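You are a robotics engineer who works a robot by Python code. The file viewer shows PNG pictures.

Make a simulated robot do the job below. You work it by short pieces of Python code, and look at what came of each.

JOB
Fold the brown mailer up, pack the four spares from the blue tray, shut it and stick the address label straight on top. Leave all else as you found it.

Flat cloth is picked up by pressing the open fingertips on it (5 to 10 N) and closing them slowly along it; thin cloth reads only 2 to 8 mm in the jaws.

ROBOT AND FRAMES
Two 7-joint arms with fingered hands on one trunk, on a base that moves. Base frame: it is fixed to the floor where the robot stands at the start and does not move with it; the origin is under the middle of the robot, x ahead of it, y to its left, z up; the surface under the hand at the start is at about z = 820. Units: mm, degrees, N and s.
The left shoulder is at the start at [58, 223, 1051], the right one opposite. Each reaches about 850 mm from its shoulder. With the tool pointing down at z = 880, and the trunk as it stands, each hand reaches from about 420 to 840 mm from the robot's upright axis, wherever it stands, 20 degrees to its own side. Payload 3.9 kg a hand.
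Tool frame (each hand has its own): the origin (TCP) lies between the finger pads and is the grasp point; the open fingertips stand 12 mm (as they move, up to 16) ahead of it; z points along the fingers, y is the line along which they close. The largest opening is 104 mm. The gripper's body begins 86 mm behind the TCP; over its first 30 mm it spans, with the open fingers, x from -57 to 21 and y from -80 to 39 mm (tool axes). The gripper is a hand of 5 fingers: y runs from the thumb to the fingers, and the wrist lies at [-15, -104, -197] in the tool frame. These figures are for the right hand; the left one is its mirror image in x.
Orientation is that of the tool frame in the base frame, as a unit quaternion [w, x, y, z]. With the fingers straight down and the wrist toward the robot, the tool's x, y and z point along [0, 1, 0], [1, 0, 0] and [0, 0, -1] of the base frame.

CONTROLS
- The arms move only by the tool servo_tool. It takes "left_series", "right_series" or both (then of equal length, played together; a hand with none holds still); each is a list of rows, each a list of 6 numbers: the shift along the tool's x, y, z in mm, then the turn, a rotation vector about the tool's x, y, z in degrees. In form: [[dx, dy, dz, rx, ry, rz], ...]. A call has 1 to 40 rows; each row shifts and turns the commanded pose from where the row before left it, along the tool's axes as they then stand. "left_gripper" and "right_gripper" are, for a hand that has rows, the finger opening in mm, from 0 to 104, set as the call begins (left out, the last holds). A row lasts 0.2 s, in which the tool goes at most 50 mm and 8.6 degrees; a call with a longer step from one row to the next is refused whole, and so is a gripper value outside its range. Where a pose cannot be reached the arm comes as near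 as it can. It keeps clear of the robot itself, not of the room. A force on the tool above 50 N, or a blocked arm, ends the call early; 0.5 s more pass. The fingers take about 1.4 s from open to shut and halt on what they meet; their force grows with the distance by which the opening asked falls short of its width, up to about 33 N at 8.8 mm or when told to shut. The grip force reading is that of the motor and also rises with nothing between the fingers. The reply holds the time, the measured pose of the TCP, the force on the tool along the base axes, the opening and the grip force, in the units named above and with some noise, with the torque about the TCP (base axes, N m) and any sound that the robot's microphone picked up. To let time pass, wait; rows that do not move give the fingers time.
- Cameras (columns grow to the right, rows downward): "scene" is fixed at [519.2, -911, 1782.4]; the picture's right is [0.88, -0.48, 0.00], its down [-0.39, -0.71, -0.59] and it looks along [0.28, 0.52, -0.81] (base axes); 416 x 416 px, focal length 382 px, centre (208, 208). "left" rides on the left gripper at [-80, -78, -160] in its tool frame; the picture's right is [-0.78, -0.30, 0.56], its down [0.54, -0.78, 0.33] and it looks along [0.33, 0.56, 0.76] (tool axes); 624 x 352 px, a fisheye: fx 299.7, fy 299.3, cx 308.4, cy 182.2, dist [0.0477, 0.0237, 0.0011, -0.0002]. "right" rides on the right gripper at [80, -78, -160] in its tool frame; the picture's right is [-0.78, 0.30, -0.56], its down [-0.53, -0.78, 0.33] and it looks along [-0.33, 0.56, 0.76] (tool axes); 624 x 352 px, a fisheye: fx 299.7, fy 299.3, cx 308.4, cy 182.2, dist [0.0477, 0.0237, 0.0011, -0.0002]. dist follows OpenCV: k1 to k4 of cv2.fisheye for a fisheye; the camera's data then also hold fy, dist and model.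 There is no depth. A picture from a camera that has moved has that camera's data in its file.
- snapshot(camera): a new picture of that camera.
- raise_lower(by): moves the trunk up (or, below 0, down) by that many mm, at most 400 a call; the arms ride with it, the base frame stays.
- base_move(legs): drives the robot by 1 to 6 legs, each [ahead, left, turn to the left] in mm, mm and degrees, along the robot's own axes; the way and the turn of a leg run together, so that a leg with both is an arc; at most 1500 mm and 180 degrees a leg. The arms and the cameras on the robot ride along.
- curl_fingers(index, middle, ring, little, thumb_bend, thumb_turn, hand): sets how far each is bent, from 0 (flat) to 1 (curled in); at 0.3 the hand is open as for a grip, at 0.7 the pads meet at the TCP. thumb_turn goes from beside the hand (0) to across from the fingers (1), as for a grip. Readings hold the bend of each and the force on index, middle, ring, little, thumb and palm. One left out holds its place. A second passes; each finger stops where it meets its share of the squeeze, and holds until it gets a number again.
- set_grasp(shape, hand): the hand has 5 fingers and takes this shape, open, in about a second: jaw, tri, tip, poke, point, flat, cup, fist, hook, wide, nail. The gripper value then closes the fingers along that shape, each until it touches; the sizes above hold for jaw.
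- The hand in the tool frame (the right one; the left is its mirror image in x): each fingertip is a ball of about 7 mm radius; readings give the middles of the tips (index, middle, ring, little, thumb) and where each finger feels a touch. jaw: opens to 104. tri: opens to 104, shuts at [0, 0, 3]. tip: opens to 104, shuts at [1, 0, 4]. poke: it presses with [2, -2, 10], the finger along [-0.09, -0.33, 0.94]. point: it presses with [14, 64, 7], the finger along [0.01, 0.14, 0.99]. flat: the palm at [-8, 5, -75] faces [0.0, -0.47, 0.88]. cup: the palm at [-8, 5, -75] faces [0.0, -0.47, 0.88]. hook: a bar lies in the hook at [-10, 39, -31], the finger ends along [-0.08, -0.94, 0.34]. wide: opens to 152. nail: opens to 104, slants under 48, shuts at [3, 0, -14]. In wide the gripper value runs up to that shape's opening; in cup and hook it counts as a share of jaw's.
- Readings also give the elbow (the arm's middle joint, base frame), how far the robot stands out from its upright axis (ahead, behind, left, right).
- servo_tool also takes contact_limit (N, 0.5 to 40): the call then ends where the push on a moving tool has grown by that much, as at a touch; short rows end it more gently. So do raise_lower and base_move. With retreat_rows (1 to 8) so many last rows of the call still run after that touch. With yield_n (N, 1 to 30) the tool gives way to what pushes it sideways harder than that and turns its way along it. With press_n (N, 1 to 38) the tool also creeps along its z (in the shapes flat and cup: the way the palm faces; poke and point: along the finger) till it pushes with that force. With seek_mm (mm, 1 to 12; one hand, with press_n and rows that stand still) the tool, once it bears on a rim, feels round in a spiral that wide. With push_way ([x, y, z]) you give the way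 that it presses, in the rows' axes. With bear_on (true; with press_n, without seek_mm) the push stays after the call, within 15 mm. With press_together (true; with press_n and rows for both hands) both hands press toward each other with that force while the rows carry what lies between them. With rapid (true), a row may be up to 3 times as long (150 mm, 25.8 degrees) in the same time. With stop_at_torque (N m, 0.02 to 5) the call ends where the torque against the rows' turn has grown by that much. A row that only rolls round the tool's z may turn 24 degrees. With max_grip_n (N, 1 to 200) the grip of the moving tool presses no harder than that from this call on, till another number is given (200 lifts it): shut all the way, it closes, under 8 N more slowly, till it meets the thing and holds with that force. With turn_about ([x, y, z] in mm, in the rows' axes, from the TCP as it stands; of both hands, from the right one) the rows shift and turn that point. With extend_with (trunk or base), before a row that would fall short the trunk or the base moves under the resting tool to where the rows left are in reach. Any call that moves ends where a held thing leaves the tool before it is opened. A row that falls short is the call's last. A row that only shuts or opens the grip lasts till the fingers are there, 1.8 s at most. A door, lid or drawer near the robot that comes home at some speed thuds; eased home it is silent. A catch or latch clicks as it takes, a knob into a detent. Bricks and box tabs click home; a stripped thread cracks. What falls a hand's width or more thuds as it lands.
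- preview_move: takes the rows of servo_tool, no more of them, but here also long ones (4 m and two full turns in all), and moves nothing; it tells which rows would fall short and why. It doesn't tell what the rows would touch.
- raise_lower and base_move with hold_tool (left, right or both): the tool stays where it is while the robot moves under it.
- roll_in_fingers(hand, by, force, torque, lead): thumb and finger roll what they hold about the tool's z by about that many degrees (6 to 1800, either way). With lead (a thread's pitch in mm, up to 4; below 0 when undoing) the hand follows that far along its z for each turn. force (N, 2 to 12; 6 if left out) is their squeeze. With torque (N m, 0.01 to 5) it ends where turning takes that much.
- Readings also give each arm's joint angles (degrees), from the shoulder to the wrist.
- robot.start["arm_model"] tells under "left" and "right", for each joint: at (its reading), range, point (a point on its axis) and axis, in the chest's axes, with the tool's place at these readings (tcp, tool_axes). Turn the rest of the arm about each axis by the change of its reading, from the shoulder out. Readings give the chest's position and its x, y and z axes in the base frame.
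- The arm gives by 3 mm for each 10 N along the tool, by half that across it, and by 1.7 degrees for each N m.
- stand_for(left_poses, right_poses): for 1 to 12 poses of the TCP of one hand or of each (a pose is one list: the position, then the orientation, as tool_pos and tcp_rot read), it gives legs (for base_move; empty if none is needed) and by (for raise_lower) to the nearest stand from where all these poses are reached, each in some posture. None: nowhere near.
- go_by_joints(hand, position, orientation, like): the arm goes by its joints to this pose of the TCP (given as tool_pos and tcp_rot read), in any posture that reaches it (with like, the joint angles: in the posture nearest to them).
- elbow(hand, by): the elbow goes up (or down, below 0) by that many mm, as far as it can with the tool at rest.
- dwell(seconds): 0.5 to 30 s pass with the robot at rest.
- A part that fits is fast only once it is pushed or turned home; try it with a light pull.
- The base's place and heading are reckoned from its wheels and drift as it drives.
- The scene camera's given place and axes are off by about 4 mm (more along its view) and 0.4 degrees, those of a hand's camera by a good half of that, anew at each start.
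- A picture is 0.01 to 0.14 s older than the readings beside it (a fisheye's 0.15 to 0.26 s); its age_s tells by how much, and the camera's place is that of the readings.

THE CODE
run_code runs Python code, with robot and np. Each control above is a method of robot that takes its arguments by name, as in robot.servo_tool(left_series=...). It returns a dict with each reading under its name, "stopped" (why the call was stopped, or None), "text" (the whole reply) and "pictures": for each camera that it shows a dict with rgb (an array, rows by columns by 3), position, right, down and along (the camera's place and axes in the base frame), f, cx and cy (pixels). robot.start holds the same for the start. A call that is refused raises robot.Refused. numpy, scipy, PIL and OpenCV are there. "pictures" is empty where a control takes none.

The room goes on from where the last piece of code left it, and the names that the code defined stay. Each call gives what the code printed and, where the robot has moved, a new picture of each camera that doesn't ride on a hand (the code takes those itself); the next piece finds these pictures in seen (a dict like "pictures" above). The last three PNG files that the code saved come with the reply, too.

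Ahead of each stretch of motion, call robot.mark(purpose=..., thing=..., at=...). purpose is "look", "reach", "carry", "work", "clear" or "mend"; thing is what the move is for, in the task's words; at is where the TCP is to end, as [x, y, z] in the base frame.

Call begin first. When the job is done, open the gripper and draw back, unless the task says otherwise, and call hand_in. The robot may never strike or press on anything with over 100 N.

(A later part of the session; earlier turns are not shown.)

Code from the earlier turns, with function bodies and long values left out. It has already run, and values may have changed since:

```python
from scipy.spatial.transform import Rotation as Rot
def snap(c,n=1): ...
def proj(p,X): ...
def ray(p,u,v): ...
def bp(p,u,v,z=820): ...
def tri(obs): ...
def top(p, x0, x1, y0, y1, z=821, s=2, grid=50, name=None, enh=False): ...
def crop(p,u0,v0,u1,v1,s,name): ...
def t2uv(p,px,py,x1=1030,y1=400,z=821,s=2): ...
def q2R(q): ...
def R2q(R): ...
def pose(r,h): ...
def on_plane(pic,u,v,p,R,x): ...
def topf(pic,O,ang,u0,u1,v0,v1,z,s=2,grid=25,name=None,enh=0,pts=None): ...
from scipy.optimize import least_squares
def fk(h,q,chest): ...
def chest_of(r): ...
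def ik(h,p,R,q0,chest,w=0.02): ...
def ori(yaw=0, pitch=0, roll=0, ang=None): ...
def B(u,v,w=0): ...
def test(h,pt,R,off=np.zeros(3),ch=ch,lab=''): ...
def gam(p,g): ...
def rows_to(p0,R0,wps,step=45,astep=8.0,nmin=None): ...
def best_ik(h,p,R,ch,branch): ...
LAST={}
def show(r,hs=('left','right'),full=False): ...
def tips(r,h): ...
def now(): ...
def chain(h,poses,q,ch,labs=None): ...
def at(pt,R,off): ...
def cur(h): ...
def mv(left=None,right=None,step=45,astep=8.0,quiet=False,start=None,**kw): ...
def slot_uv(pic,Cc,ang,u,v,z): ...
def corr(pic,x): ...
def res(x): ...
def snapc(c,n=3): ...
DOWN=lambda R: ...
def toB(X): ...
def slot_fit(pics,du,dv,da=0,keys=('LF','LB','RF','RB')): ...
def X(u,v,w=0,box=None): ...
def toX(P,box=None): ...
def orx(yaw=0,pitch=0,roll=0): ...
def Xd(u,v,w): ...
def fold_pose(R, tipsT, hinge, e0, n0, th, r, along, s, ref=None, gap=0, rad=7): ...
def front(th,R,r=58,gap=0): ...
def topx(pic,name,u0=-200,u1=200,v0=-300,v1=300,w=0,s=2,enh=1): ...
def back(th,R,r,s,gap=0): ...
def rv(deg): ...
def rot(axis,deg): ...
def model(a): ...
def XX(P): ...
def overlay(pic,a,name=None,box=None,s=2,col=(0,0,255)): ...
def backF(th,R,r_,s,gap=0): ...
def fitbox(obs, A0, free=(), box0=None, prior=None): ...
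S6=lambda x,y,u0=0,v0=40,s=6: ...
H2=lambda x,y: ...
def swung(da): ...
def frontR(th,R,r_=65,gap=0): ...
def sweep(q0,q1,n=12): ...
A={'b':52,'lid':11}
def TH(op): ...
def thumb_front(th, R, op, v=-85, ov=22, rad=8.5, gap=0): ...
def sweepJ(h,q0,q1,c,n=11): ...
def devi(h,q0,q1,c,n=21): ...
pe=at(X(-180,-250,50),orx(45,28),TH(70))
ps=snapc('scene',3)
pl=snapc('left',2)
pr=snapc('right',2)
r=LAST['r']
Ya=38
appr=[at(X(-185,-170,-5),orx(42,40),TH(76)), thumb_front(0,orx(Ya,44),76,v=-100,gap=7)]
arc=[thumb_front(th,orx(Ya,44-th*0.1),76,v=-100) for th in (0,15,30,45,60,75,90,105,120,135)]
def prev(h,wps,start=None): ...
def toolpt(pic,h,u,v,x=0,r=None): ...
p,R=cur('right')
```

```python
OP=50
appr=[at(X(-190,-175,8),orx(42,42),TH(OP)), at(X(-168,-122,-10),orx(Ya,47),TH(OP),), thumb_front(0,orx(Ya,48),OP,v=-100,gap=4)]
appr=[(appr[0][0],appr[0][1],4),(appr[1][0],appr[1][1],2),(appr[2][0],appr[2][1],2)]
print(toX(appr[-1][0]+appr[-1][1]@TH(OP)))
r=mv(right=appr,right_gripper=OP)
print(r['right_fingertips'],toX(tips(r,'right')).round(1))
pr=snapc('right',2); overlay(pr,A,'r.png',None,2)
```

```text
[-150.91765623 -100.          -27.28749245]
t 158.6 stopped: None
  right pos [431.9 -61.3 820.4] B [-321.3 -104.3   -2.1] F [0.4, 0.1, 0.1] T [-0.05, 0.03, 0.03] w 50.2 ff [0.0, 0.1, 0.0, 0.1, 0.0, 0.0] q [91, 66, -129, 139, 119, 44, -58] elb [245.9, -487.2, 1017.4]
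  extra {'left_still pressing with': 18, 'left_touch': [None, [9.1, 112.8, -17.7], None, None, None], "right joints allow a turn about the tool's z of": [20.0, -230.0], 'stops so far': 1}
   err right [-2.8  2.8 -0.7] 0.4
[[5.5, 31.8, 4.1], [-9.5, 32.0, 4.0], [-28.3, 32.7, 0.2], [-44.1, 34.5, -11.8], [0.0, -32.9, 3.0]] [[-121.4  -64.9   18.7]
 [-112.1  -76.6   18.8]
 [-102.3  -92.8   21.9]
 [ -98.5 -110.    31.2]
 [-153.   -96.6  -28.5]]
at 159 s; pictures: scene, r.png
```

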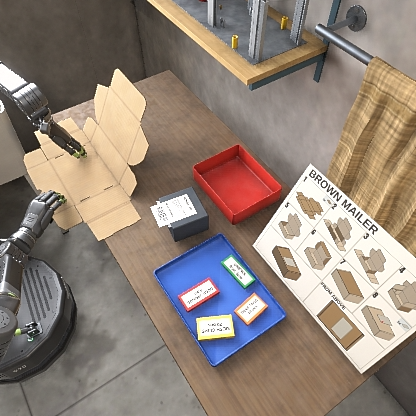

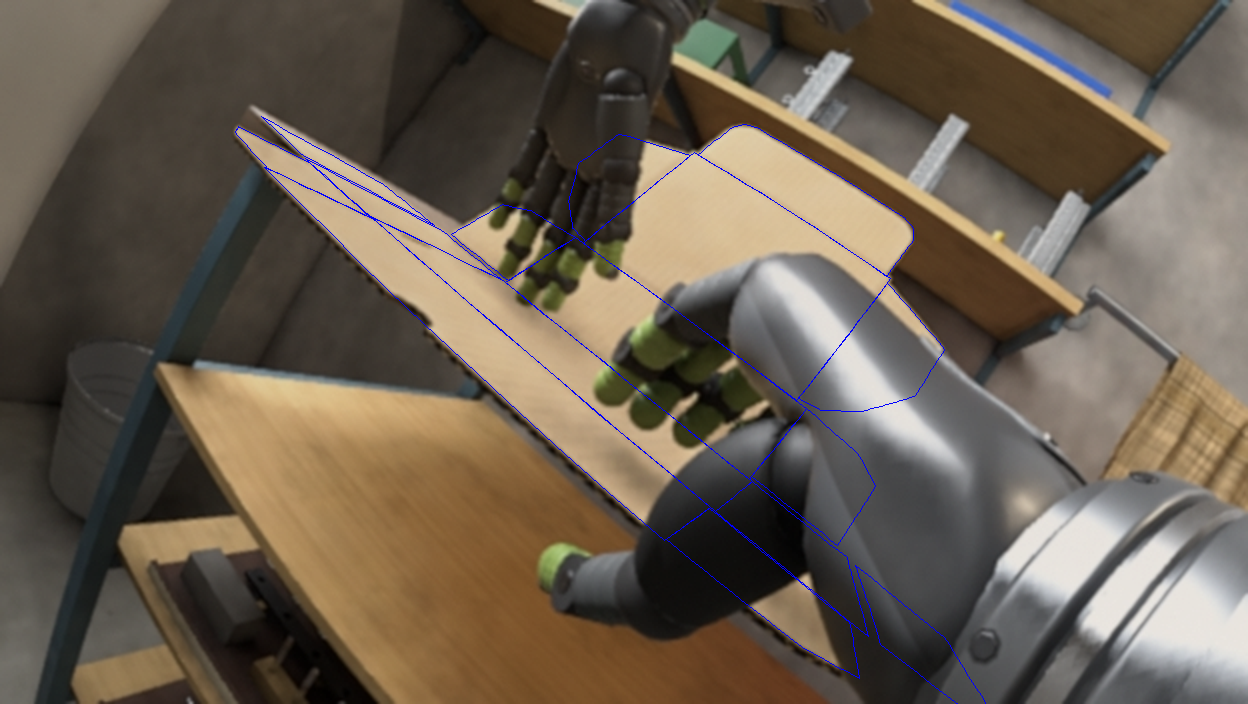

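```python
for nm,(u,v),x in (('tip',(563,565),0),('dip',(575,598),1),('mcp',(640,595),3),('thenar',(720,520),6),('top of thenar',(665,490),6),('pad top',(585,550),0),('shaft top',(620,552),2),('th top2',(700,445),6)):
    t=toolpt(pr,'right',u/2,v/2,x); p,R=cur('right'); print(nm,t,toX(p+R@t).round(1))
def tf(th,R,r_,v=-100,gap=0):
    t=np.radians(th); e=np.array([-np.cos(t),0,np.sin(t)]); n=np.array([np.sin(t),0,np.cos(t)])
    return np.array([-77,v,-1.25])+r_*e-n*(8.5+gap)
Rr=lambda th:orx(Ya,48-th*0.13)
spec=[(0,63,10),(12,62,7),(25,61,4),(40,60,1),(55,59,0),(70,58,0),(85,58,0),(100,58,0),(113,58,0),(125,58,0),(136,58,0)]
arc=[at(XX(tf(th,None,r_,gap=g)),Rr(th),TH(OP)) for th,r_,g in spec]
for (th,r_,g),(p,R) in zip(spec,arc):
    t=np.radians(th); edge=X(-77-79*np.cos(t),-100,79*np.sin(t)-1.25); 
    a=R.T@(edge-p); d=R.T@Xd(0,1,0); print(th,(a+d*(0-a[0])/d[0]).round(1),(a+d*(15-a[0])/d[0]).round(1),(a+d*(-10-a[0])/d[0]).round(1))
prev('right',arc)
```

```text
tip [  0.  -33.8  -0.7] [-155.6  -98.6  -26.6]
dip [  1.  -44.9 -16.6] [-171.3 -109.8  -24.1]
mcp [  3.  -45.4 -48.7] [-191.4 -123.1   -2.9]
thenar [  6.  -31.5 -72.8] [-199.9 -126.1   23.6]
top of thenar [  6.  -20.4 -50.5] [-181.1 -111.2   16.8]
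pad top [  0.  -29.6 -10.8] [-159.2 -101.5  -16.7]
shaft top [  2.  -33.  -32.9] [-175.1 -111.5   -4.4]
th top2 [  6.  -10.2 -59.4] [-180.8 -111.1   30.4]
0 [  0.  -32.8 -25.5] [ 15.  -25.  -16.8] [-10.  -38.1 -31.3]
12 [  0.  -31.2 -23.2] [ 15.  -23.1 -14.7] [-10.  -36.6 -28.9]
25 [  0.  -29.6 -21.3] [ 15.  -21.3 -13.1] [-10.  -35.2 -26.8]
40 [  0.  -27.6 -19.6] [ 15.  -19.  -11.6] [-10.  -33.4 -24.9]
55 [  0.  -23.4 -17.8] [ 15.  -14.6 -10.2] [-10.  -29.3 -22.9]
70 [  0. -18. -15.] [15.  -8.9 -7.6] [-10.  -24.1 -19.9]
85 [  0.  -13.2 -10.2] [15.  -3.9 -3.2] [-10.  -19.5 -14.9]
100 [ 0.  -9.5 -5. ] [15.   0.1  1.7] [-10.  -15.9  -9.5]
113 [ 0.  -7.2 -0.2] [15.   2.6  6.2] [-10.  -13.7  -4.5]
125 [ 0.  -6.   4.2] [15.   4.  10.4] [-10.  -12.6   0.1]
136 [ 0.  -5.7  8.1] [15.   4.4 14.1] [-10.  -12.5   4.2]
every row is in reach
right fingertips at the last pose, as now bent (base frame): [[567.0, -28.0, 899.0], [578.0, -39.0, 899.0], [589.0, -53.0, 903.0], [596.0, -68.0, 914.0], [530.0, -71.0, 867.0]]
at 159 s; pictures: scene
```

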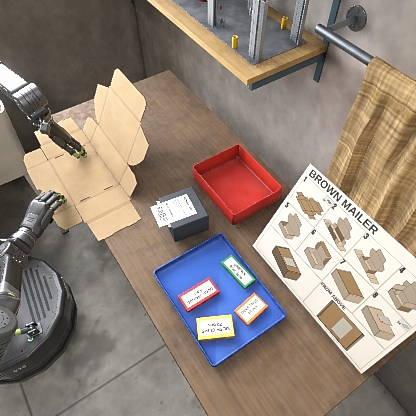

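```python
robot.mark(purpose='work',thing='front wall of the mailer',at=[float(k) for k in arc[-1][0]])
wps=[(p,R,2 if i in (0,1,2,9,10) else 1) for i,(p,R) in enumerate(arc)]+[(arc[-1][0],arc[-1][1],2)]
r=mv(right=wps); show(r,['left'])
print(toX(tips(r,'right')).round(1), r.get('right_touch'))
ps=snapc('scene',3); pl=snapc('left',2); pr=snapc('right',2)
A['f']=136
overlay(ps,A,'s.png',(0,40,180,260),5); overlay(pl,A,'l.png',None,2); overlay(pr,A,'r.png',None,2)
```

```text
t 162.8 stopped: None
  right pos [549.7 -51.5 885.6] B [-203.1 -104.9   63.1] F [-4.0, -5.3, -3.2] T [0.0, 0.04, -0.02] w 50.6 ff [0.0, 0.0, 0.0, 0.0, 5.7, 0.0] q [135, 45, -142, 126, 165, 25, -57] elb [306.1, -416.4, 1174.8]
  extra {'left_mean force': [8.87, 1.83, 16.63], 'left_still pressing with': 18, 'left_touch': [None, [10.4, 112.2, -19.5], None, None, None], 'right_mean force': [-3.79, -3.83, -2.39], 'right_touch': [None, None, None, None, [-0.5, -27.7, 1.2]], "right joints allow a turn about the tool's z of": [0.0, -210.0], 'stops so far': 1}
   err right [ 0.6 -1.8 -0.4] 0.2
t 162.8 stopped: None
  left pos [494.4  95.8 864.1] B [-245.1   46.7   41.6] F [8.7, 2.9, 17.0] T [0.37, -2.22, 0.18] w 0.1 ff [0.1, 17.4, 0.0, 0.1, 0.0, 0.0] q [101, 29, -84, 102, 86, -95, 75] elb [398.2, 391.7, 1056.3]
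  extra {'left_mean force': [8.87, 1.83, 16.63], 'left_still pressing with': 18, 'left_touch': [None, [10.4, 112.2, -19.5], None, None, None], 'right_mean force': [-3.79, -3.83, -2.39], 'right_touch': [None, None, None, None, [-0.5, -27.7, 1.2]], "right joints allow a turn about the tool's z of": [0.0, -210.0], 'stops so far': 1}
[[   0.9  -62.5   75.6]
 [  10.2  -74.3   75.8]
 [  20.7  -89.9   79.4]
 [  26.8 -105.2   90.6]
 [ -40.7 -102.7   43.4]] [None, None, None, None, [-0.5, -27.7, 1.2]]
at 163 s; pictures: scene, s.png, l.png, r.png
```

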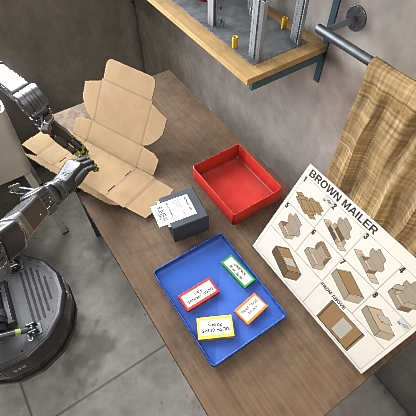

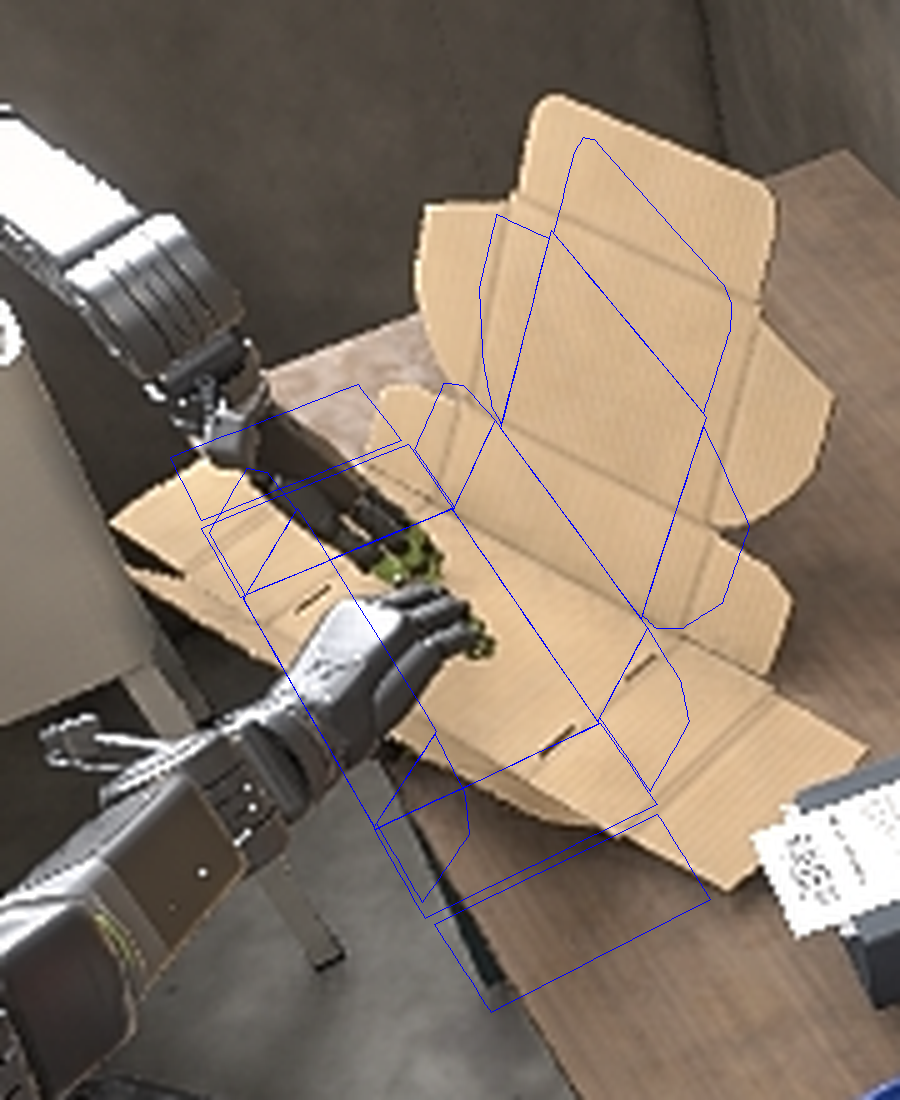

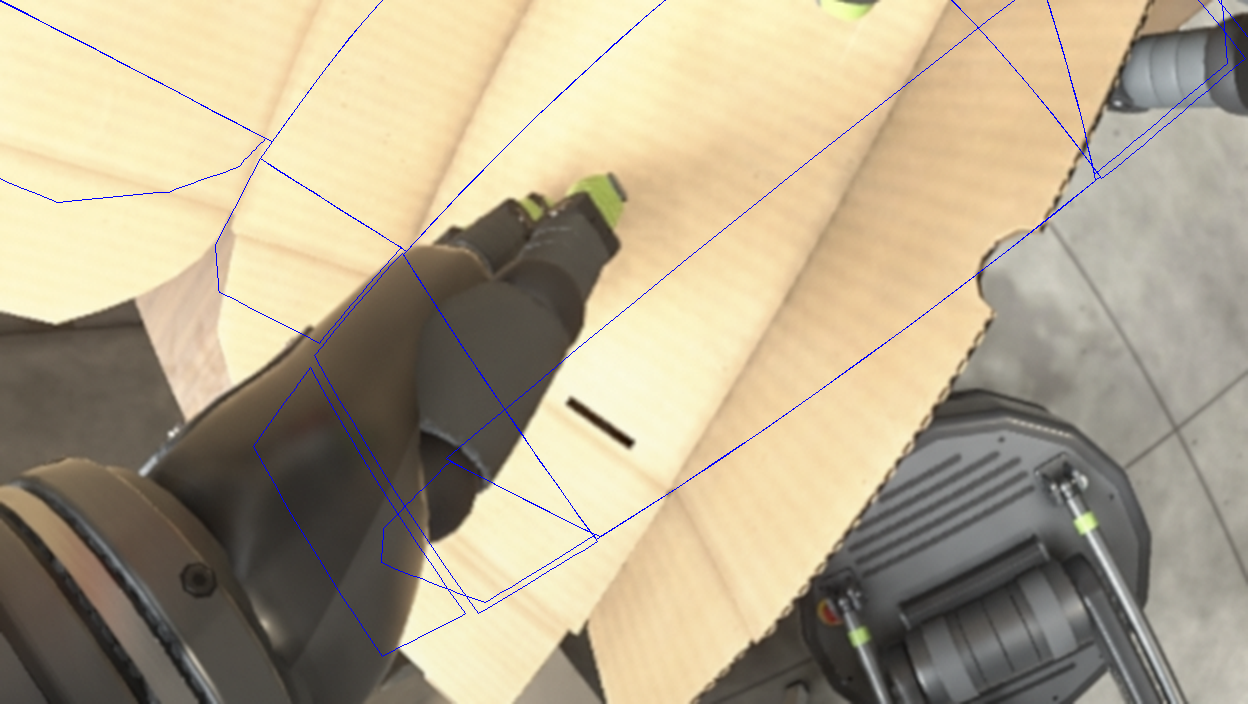

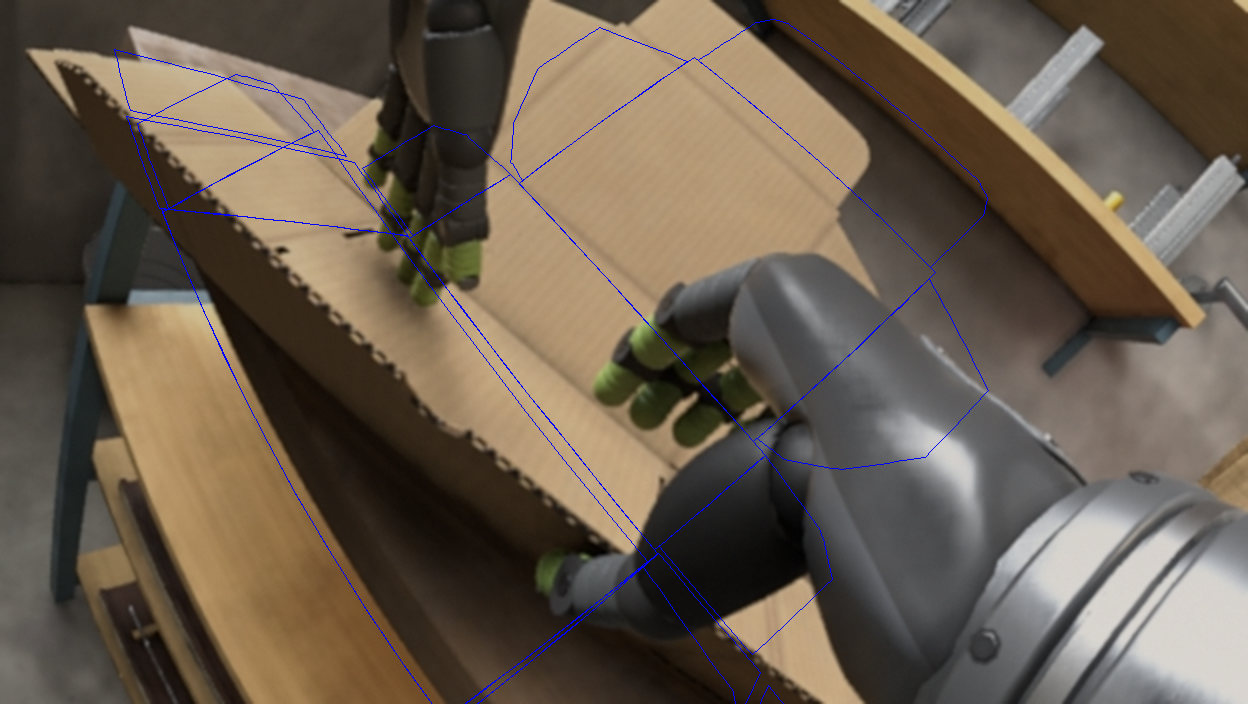

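```python
def S5(x,y,box=(0,40),s=5): return (x/s+box[0]-.5,y/s+box[1]-.5)
def pt_model(A_,key):
    # key: (panel, u, v) flat coordinates -> folded box coordinates
    pn,u,v=key; poly0=model({})[pn]; poly=model(A_)[pn]
    M=np.linalg.lstsq(np.c_[poly0[:,:2],np.ones(len(poly0))],poly,rcond=None)[0]
    return np.array([u,v,1.])@M
def fit6(obs,A0,free,box0,tilt=True):
    def f(x):
        A_=dict(A0,**dict(zip(free,x[5:]))); out=[]
        Rt=Rot.from_rotvec(np.radians([x[3],x[4],0])).as_matrix(); piv=np.array([77,0,0.])
        for pic,key,uv in obs:
            P=piv+Rt@(pt_model(A_,key)-piv)
            out+=list(proj(pic,X(P[0],P[1],P[2],x[:3]))-np.array(uv))
        out+=list(x[3:5]*(0.02 if tilt else 50))
        return np.array(out)
    s=least_squares(f,np.r_[box0,0,0,[A0.get(k,0) for k in free]])
    print('box',s.x[:3].round(1),'tilt u,v',s.x[3:5].round(1),dict(zip(free,s.x[5:].round(1))),'res',s.fun.round(1))
    return tuple(s.x[:3]),dict(A0,**dict(zip(free,s.x[5:])))
obs=[(ps,('iR',72,-282),S5(866,748)),(ps,('iR',-72,-282),S5(727,892)),(ps,('iL',-72,282),S5(110,522)),
     (ps,('base',40.5,-112),S5(640,668)),(ps,('base',-40.5,-112),S5(558,742)),(ps,('base',-40.5,112),S5(313,598)),
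     (pl,('base',-25,112),H2(568,402)),(pl,('base',-56,112),H2(633,445)),(pl,('f',-156,0),H2(1018,272)),(pl,('f',-156,116.5),H2(752,640)),
     (pr,('f',-156,0),H2(452,428)),(ps,('lid',304,-107),S5(760,303)),(ps,('lid',304,107),S5(520,198))]
bx,A2=fit6(obs,dict(A,f=40),['f','b'],(-150,-20,30))
```

```text
Traceback (most recent call last):
  File "code73", line 24, in <module>
    bx,A2=fit6(obs,dict(A,f=40),['f','b'],(-150,-20,30))
          ~~~~^^^^^^^^^^^^^^^^^^^^^^^^^^^^^^^^^^^^^^^^^^
  File "code73", line 17, in fit6
    s=least_squares(f,np.r_[box0,0,0,[A0.get(k,0) for k in free]])
  File "code73", line 14, in f
    out+=list(proj(pic,X(P[0],P[1],P[2],x[:3]))-np.array(uv))
                       ~^^^^^^^^^^^^^^^^^^^^^^
  File "code22", line 4, in X
    du,dv,da=box or BOX; a=np.radians(da)
             ^^^^^^^^^^
ValueError: The truth value of an array with more than one element is ambiguous. Use a.any() or a.all()
at 163 s; pictures: none, as the robot has not moved
```

```python
def fit6(obs,A0,free,box0,tilt=True):
    def f(x):
        A_=dict(A0,**dict(zip(free,x[5:]))); out=[]
        Rt=Rot.from_rotvec(np.radians([x[3],x[4],0])).as_matrix(); piv=np.array([77,0,0.])
        for pic,key,uv in obs:
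            P=piv+Rt@(pt_model(A_,key)-piv)
            out+=list(proj(pic,X(P[0],P[1],P[2],tuple(x[:3])))-np.array(uv))
        out+=list(x[3:5]*(0.02 if tilt else 50))
        return np.array(out)
    s=least_squares(f,np.r_[box0,0,0,[A0.get(k,0) for k in free]])
    print('box',s.x[:3].round(1),'tilt u,v',s.x[3:5].round(1),dict(zip(free,s.x[5:].round(1))),'res',s.fun.round(1))
    return tuple(float(k) for k in s.x[:3]),dict(A0,**dict(zip(free,s.x[5:])))
bx,A2=fit6(obs,dict(A,f=40),['f','b'],(-150,-20,30))
r=LAST['r']
print('left tips',toX(tips(r,'left'),bx).round(1)); print('right tips',toX(tips(r,'right'),bx).round(1))
print('table-frame left tip',toB(tips(r,'left')[1]).round(1))
for k in [(72,-282),(-72,-282),(-77,-119),(-77,119),(-72,282),(77,119),(77,-119)]: print(k,toB(X(k[0],k[1],0,bx)).round(), X(k[0],k[1],0,bx).round())
```

```text
box [-142.4  -25.8   22.5] tilt u,v [1.7 1.9] {'f': np.float64(50.7), 'b': np.float64(50.2)} res [ 2.4  2.2  1.8  3.1 -1.1 -0.1  0.9  0.9  0.6  1.4 -0.1  0.3  0.1 -1.5
 -0.2 -1.  -0.7 -4.   5.1 -0.4 -5.7 -6.7  1.5  2.3 -1.2 -1.5  0.   0. ]
left tips [[ 13.   53.6  13.8]
 [ 32.5  71.6   5.9]
 [ 34.5  92.6  13.1]
 [ 32.2 119.2  35.7]
 [-20.5  37.2  54.1]]
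right tips [[ -59.3  -36.8   75.6]
 [ -55.2  -51.3   75.8]
 [ -51.5  -69.8   79.4]
 [ -51.6  -86.2   90.6]
 [-113.   -58.1   43.4]]
table-frame left tip [-139.8   52.7    5.9]
(72, -282) [  32. -259.    0.] [ 797. -184.  822.]
(-72, -282) [-101. -314.    0.] [ 670. -251.  822.]
(-77, -119) [-168. -165.    0.] [ 590. -108.  822.]
(-77, 119) [-259.   55.    0.] [480. 103. 822.]
(-72, 282) [-317.  207.    0.] [409. 249. 822.]
(77, 119) [-117.  114.    0.] [616. 174. 822.]
(77, -119) [ -26. -106.    0.] [726. -37. 822.]
at 163 s; pictures: none, as the robot has not moved
```

```python
BOX=bx; A=dict(A2)
r=LAST['r']; p,R=cur('left'); tipL=np.array(r['left_fingertips'][1])
ax=R.T@np.array([0,0,1.])
rows=[[0,0,0,0,0,0]]*2+[[0.,0.,0.]+[float(k) for k in ax*6.0]]*4+[[0,0,0,0,0,0]]*2
Rn=Rot.from_euler('z',24,degrees=True).as_matrix()@R
prev('left',[(p+R@tipL-Rn@tipL,Rn)])
robot.mark(purpose='mend',thing='base of the mailer (hold it down harder)',at=[float(k) for k in p+R@tipL-Rn@tipL])
r=robot.servo_tool(left_series=rows,press_n=27,push_way=DOWN(R),bear_on=True,turn_about=[float(k) for k in tipL]); show(r)
print(toX(tips(r,'left')).round(1),toX(tips(r,'right')).round(1))
ps=snapc('scene',3); pl=snapc('left',2); pr=snapc('right',2)
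overlay(ps,A,'s.png',(0,40,180,260),5); overlay(pl,A,'l.png',None,2); overlay(pr,A,'r.png',None,2)
```

```text
every row is in reach
left fingertips at the last pose, as now bent (base frame): [[589.0, 86.0, 821.0], [587.0, 112.0, 813.0], [572.0, 126.0, 821.0], [553.0, 142.0, 845.0], [584.0, 50.0, 861.0]]
t 164.9 stopped: None
  left pos [509.8  57.9 862.9] B [-233.1    7.6   40.4] F [5.1, 3.1, 25.9] T [1.52, -2.63, -0.03] w 0.1 ff [0.0, 26.4, 0.0, 0.1, 0.1, 0.0] q [102, 22, -85, 97, 84, -98, 100] elb [414.4, 353.7, 1060.8]
  right pos [549.1 -51.2 884.3] B [-203.6 -104.6   61.8] F [-1.5, -2.8, -4.8] T [0.08, -0.04, 0.03] w 49.1 ff [0.1, 0.0, 0.0, 0.0, 5.4, 0.1] q [134, 45, -142, 126, 165, 25, -57] elb [308.8, -419.2, 1168.2]
  extra {'left_mean force': [4.58, 3.77, 26.57], 'left_still pressing with': 27, 'left_touch': [None, [6.4, 110.5, -16.3], None, None, None], 'right_mean force': [-1.43, -3.11, -5.23], 'right_touch': [None, None, None, None, [-0.8, -26.5, 3.4]], "left joints allow a turn about the tool's z of": [170.0, -90.0], 'stops so far': 1}
[[ 24.4  50.8  15.1]
 [ 31.9  72.3   6. ]
 [ 28.1  95.2  15.5]
 [ 14.6 118.   38.4]
 [ -0.7  21.2  53.9]] [[ -59.6  -36.3   74.3]
 [ -55.6  -50.7   74.5]
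 [ -51.9  -69.2   78.1]
 [ -52.   -85.7   89.3]
 [-113.2  -56.3   42.7]]
at 165 s; pictures: scene, s.png, l.png, r.png
```

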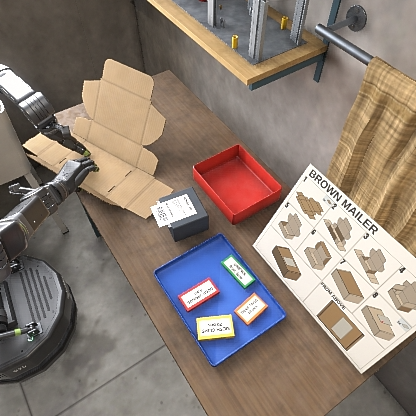

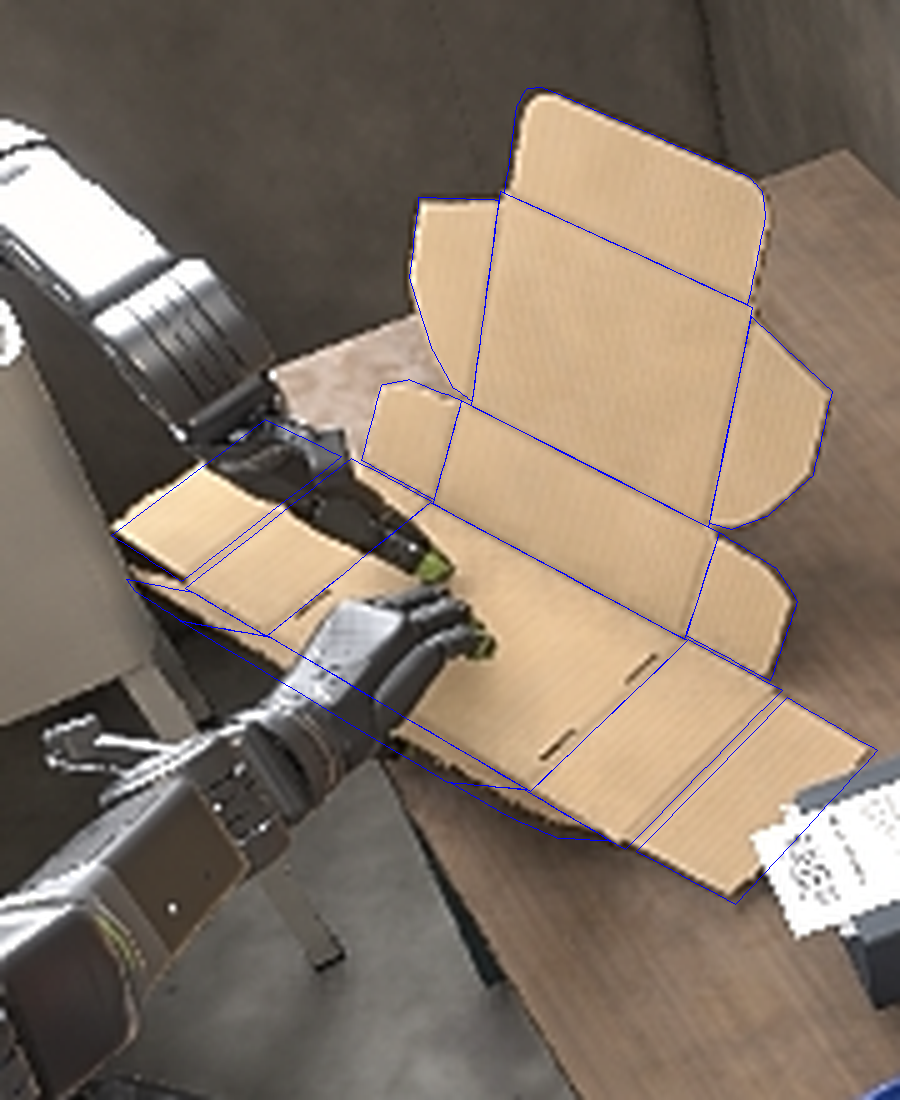

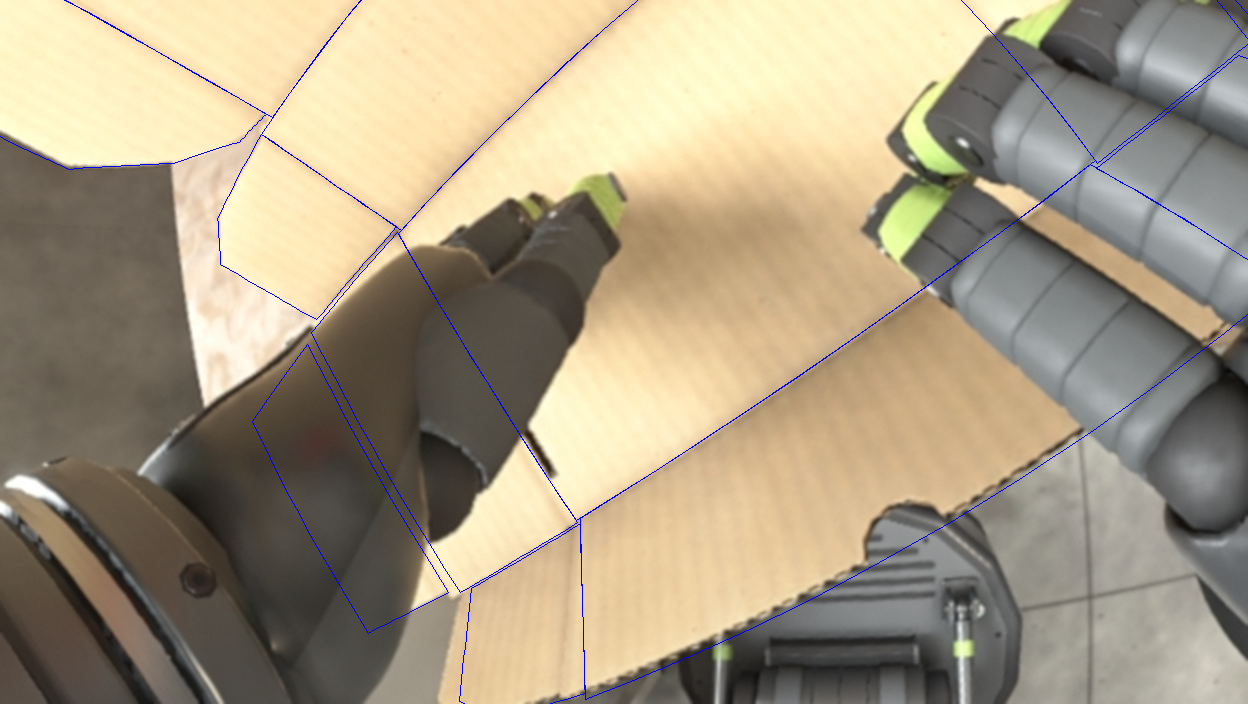

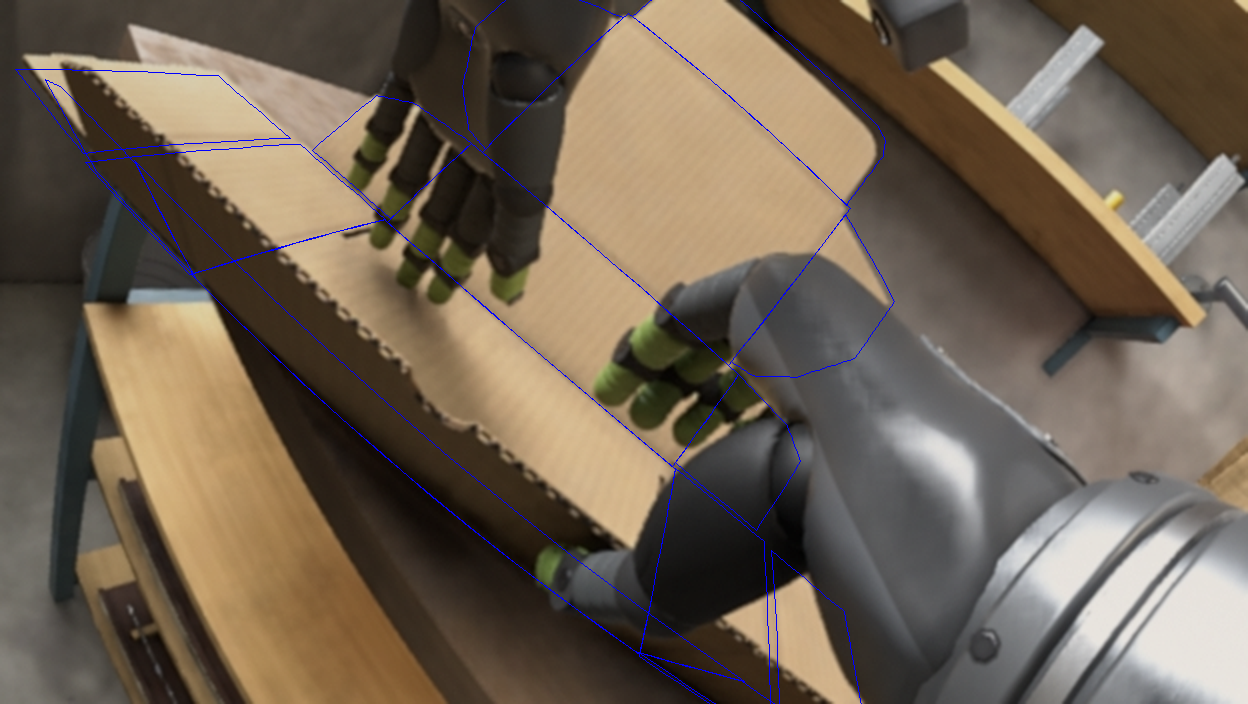

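```python
A['f']=58
Ya=18
Rr=lambda th:orx(Ya,32+(th-58)*0.02)
spec=[(66,55,-54),(76,56,-52),(87,57,-50),(98,57,-48)]
arc=[at(XX(tf(th,None,r_,v=v_)),Rr(th),TH(OP)) for th,r_,v_ in spec]
arc2=[at(XX(tf(th,None,57,v=-48)),Rr(th),TH(OP)) for th in (110,122,131,137)]
prev('right',arc+arc2)
robot.mark(purpose='work',thing='front wall of the mailer',at=[float(k) for k in arc2[-1][0]])
r=mv(right=[(p,R,2) for p,R in arc]+[(arc[-1][0],arc[-1][1],2)]); show(r,['left'])
print(toX(tips(r,'left')).round(1),toX(tips(r,'right')).round(1))
A['f']=98
pl=snapc('left',2); pr=snapc('right',2)
overlay(pl,A,'l.png',None,2); overlay(pr,A,'r.png',None,2)
```

```text
every row is in reach
right fingertips at the last pose, as now bent (base frame): [[624.0, 14.0, 903.0], [635.0, 3.0, 903.0], [647.0, -11.0, 907.0], [654.0, -25.0, 917.0], [590.0, -29.0, 867.0]]
t 167.4 stopped: None
  right pos [576.  -27.3 900.1] B [-174.7  -83.2   77.6] F [-1.4, -2.0, -0.9] T [-0.03, 0.05, -0.01] w 49.0 ff [0.0, 0.0, 0.0, 0.0, 3.0, 0.0] q [131, 42, -137, 120, 162, 21, -54] elb [322.7, -405.7, 1164.2]
  extra {'left_mean force': [6.04, 1.04, 26.23], 'left_still pressing with': 27, 'left_touch': [None, [8.1, 111.6, -17.9], None, None, None], 'right_mean force': [-2.51, -3.22, -1.1], 'right_touch': [None, None, None, None, [-2.7, -26.4, 6.8]], "right joints allow a turn about the tool's z of": [10.0, -200.0], 'stops so far': 1}
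   err right [ 0.7 -0.6  1.7] 0.2
t 167.4 stopped: None
  left pos [508.3  56.7 861.4] B [-234.7    6.5   38.9] F [5.1, 1.4, 25.3] T [1.39, -2.62, -0.27] w 0.1 ff [0.0, 25.8, 0.0, 0.0, 0.0, 0.0] q [101, 22, -85, 97, 84, -98, 100] elb [413.5, 354.2, 1057.8]
  extra {'left_mean force': [6.04, 1.04, 26.23], 'left_still pressing with': 27, 'left_touch': [None, [8.1, 111.6, -17.9], None, None, None], 'right_mean force': [-2.51, -3.22, -1.1], 'right_touch': [None, None, None, None, [-2.7, -26.4, 6.8]], "right joints allow a turn about the tool's z of": [10.0, -200.0], 'stops so far': 1}
[[ 22.3  49.4  13.4]
 [ 29.3  72.5   4.4]
 [ 26.5  93.8  13.7]
 [ 13.2 116.8  36.5]
 [ -3.   20.2  52.4]] [[-25.9 -26.5  91.4]
 [-21.2 -40.8  91.6]
 [-16.8 -59.1  95.1]
 [-16.7 -75.7 106.1]
 [-75.4 -47.8  57.9]]
at 167 s; pictures: scene, l.png, r.png
```

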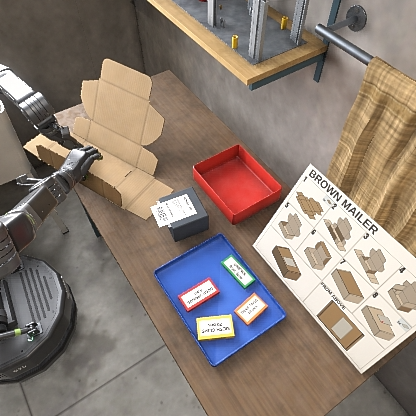

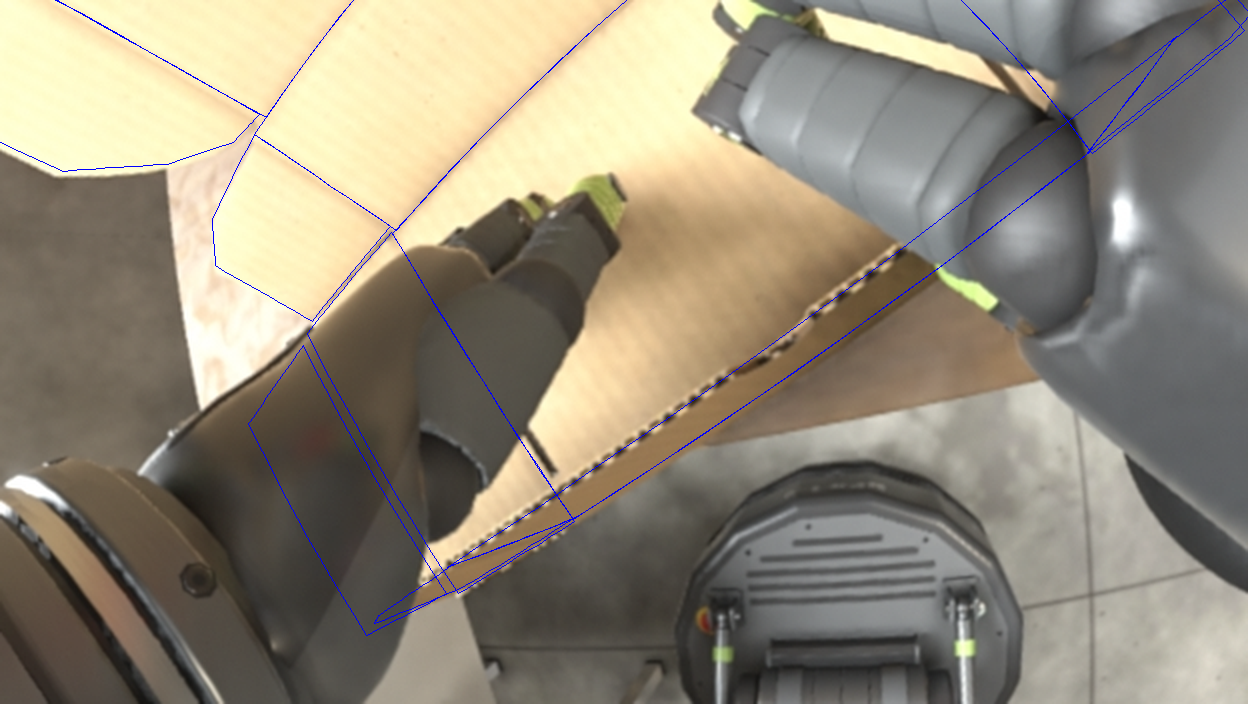

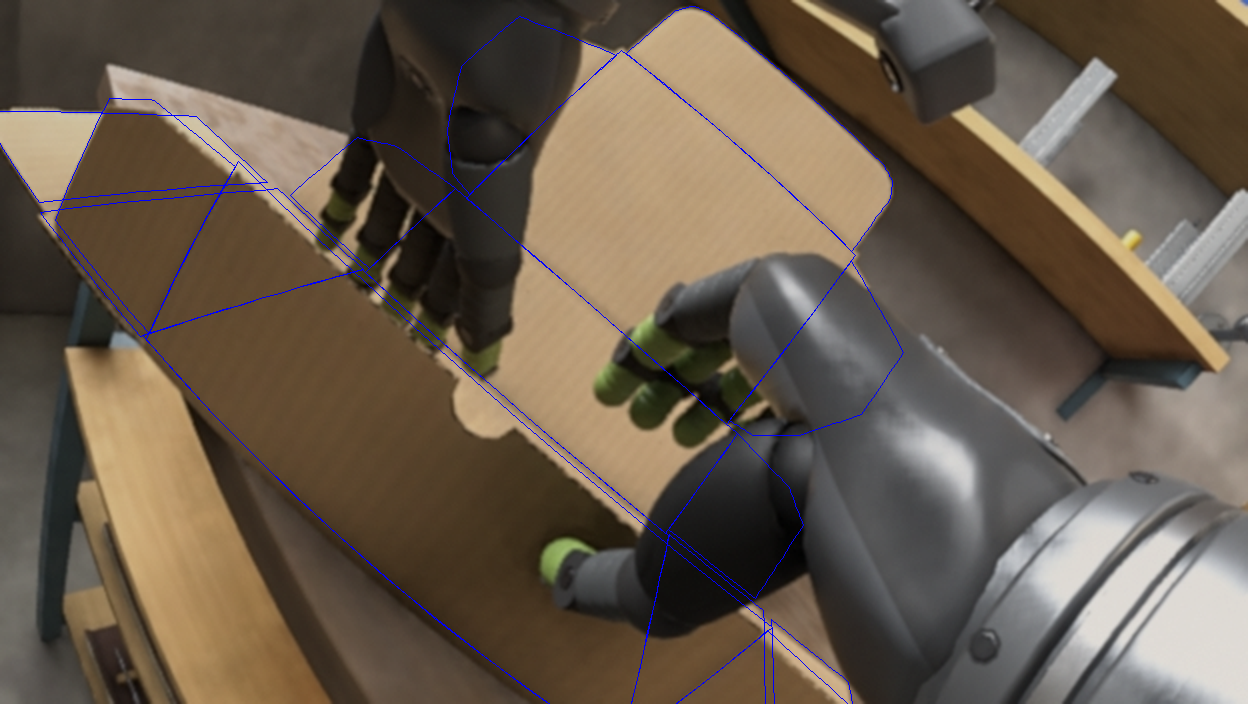

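```python
BOX=(BOX[0]-1.5,BOX[1]-0.7,BOX[2])
arc2=[at(XX(tf(th,None,57,v=-52)),Rr(th),TH(OP)) for th in (110,121,130,137)]
r=mv(right=[(p,R,1 if i<2 else 2) for i,(p,R) in enumerate(arc2)]+[(arc2[-1][0],arc2[-1][1],2)]); show(r,['left'])
print(toX(tips(r,'left')).round(1),toX(tips(r,'right')).round(1))
A['f']=137
pl=snapc('left',2); pr=snapc('right',2)
overlay(pl,A,'l.png',None,2); overlay(pr,A,'r.png',None,2)
```

```text
t 169.5 stopped: None
  right pos [606.3 -14.3 890. ] B [-143.4  -72.9   67.5] F [-4.6, -0.3, 2.2] T [-0.07, 0.16, -0.08] w 49.5 ff [0.1, 0.0, 0.0, 0.1, 4.5, 0.0] q [125, 39, -133, 113, 160, 20, -52] elb [345.4, -387.6, 1146.3]
  extra {'left_mean force': [5.93, 0.66, 25.19], 'left_still pressing with': 27, 'left_touch': [None, [7.6, 112.4, -18.5], None, None, None], 'right_mean force': [-4.49, -1.3, 2.49], 'right_touch': [None, None, None, None, [-5.7, -34.8, 10.7]], "right joints allow a turn about the tool's z of": [10.0, -190.0], 'stops so far': 1}
   err right [-1.4  0.1  3.7] 0.3
t 169.5 stopped: None
  left pos [509.   55.9 860.6] B [-234.1    5.6   38.1] F [5.4, 0.0, 25.9] T [1.37, -2.67, -0.28] w 0.1 ff [0.1, 26.4, 0.0, 0.1, 0.0, 0.0] q [101, 22, -85, 97, 84, -98, 100] elb [414.1, 355.2, 1057.6]
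  extra {'left_mean force': [5.93, 0.66, 25.19], 'left_still pressing with': 27, 'left_touch': [None, [7.6, 112.4, -18.5], None, None, None], 'right_mean force': [-4.49, -1.3, 2.49], 'right_touch': [None, None, None, None, [-5.7, -34.8, 10.7]], "right joints allow a turn about the tool's z of": [10.0, -190.0], 'stops so far': 1}
[[ 24.1  48.   12.6]
 [ 33.   71.7   4.3]
 [ 28.5  92.4  12.9]
 [ 15.3 115.4  35.6]
 [ -1.3  19.   51.7]] [[  8.4 -28.9  81.7]
 [ 13.1 -43.1  82. ]
 [ 17.5 -61.4  85.6]
 [ 17.4 -78.   96.7]
 [-40.4 -51.3  47.5]]
at 170 s; pictures: scene, l.png, r.png
```

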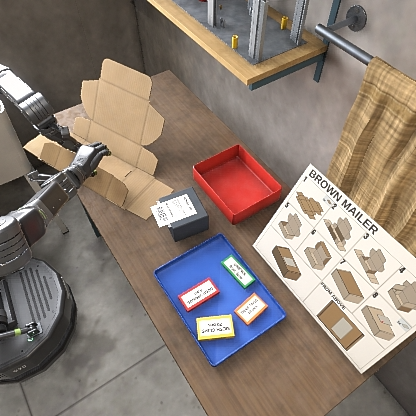

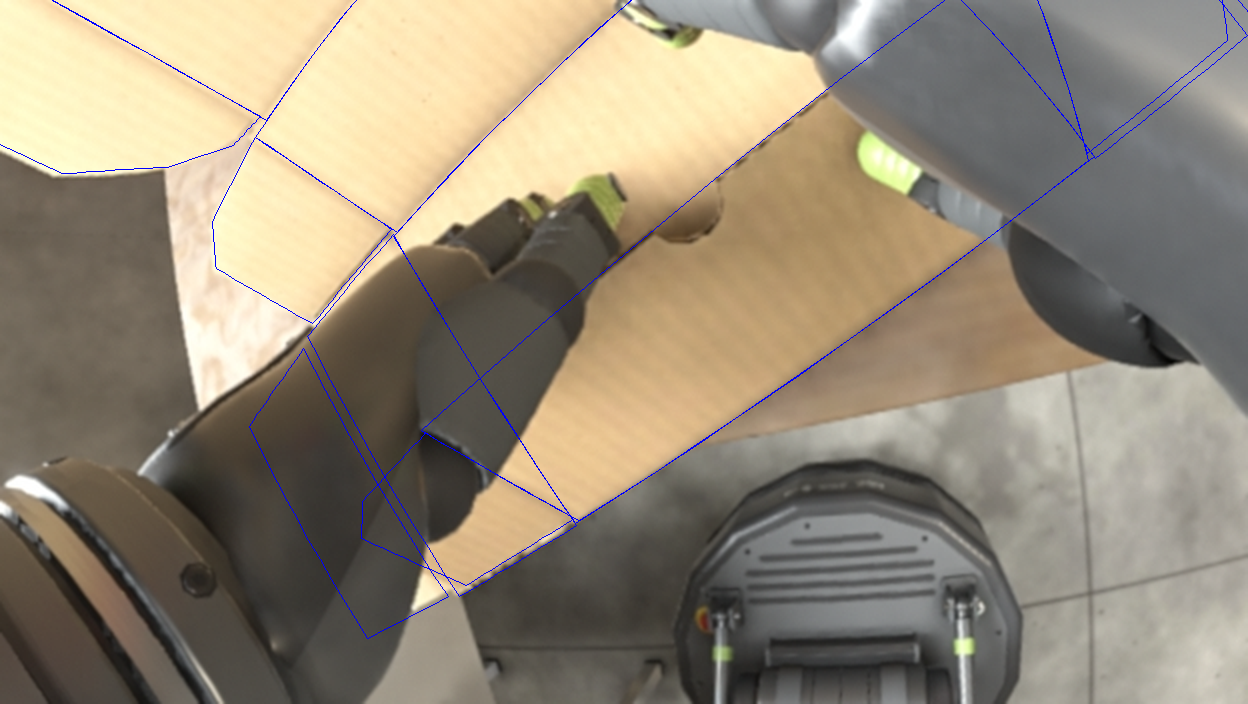

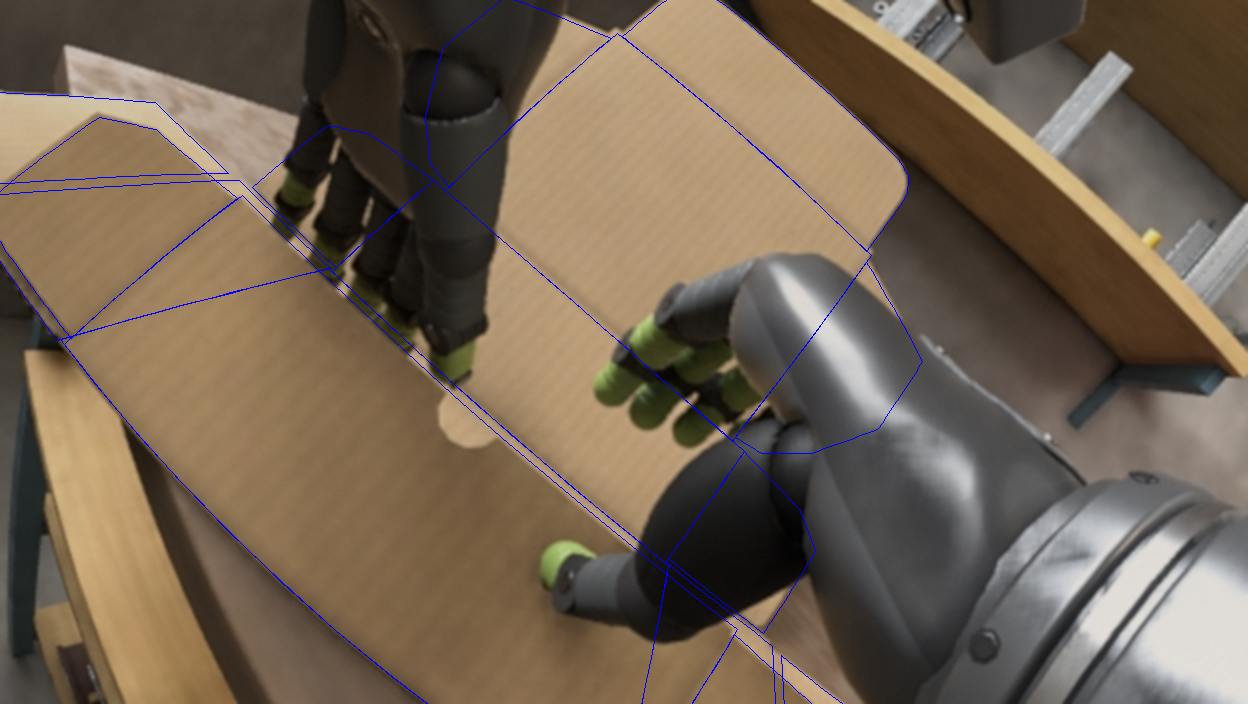

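```python
def earF(f,e,r_,l,s=-1,gap=0,rad=8.5):
    f=np.radians(f); e=np.radians(e); ef=np.array([-np.cos(f),0,np.sin(f)]); nf=np.array([np.sin(f),0,np.cos(f)]); o=np.array([0,s,0.])
    d=o*np.cos(e)+nf*np.sin(e); m=-o*np.sin(e)+nf*np.cos(e)
    return np.array([-77,s*116.5,-1.25])+r_*ef+l*d-(rad+gap)*m
rel=[at(XX(tf(141,None,57,v=-53)),Rr(137),TH(OP))]+[at(XX(tf(th,None,r_,v=v_)),orx(18,32),TH(OP)) for th,r_,v_ in ((125,56,-58),(105,54,-70),(88,50,-88),(74,45,-110))]
rel+=[at(XX(earF(70,0,38,30,gap=3)),orx(18,32),TH(OP)),at(XX(earF(71,0,35,56,gap=2)),orx(18,32),TH(OP))]
es=[(78,8,20),(84,25,24),(84,45,30),(81,66,36),(77,86,42),(73,104,47),(69,120,51),(66,134,54)]
earw=[at(XX(earF(f,e,35,56)),orx(y,30),TH(OP)) for f,e,y in es]
prev('right',rel+earw)
chain('right',rel[-1:]+earw[::2]+earw[-1:],np.array(LAST['r']['right_joint angles']),chest_of(LAST['r']))
```

```text
every row is in reach
right fingertips at the last pose, as now bent (base frame): [[601.0, -7.0, 899.0], [616.0, -10.0, 899.0], [634.0, -13.0, 903.0], [648.0, -21.0, 914.0], [598.0, -64.0, 868.0]]
0 [ 613. -147.  870.] [ 114   62 -122  107  153   -3  -63] 0.0 0.0 elb [ 265. -474. 1083.] wr [ 489. -296.  982.]
1 [ 625. -141.  874.] [ 116   58 -122  103  154   -7  -62] 0.0 0.0 elb [ 280. -463. 1092.] wr [ 509. -290.  992.]
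2 [ 650. -110.  878.] [ 107   52 -111   90  159  -21  -71] 0.0 0.0 elb [ 315. -439. 1072.] wr [ 561. -278.  996.]
3 [643. -71. 886.] [ 105   45 -106   83  161  -33  -76] 0.0 0.0 elb [ 341. -413. 1065.] wr [ 592. -253. 1005.]
4 [616. -45. 891.] [ 104   43 -105   83  162  -40  -79] 0.0 0.0 elb [ 349. -404. 1065.] wr [ 593. -233. 1010.]
5 [601. -38. 890.] [ 104   43 -104   85  162  -41  -80] 0.0 0.0 elb [ 349. -405. 1064.] wr [ 588. -227. 1009.]
at 170 s; pictures: scene
```

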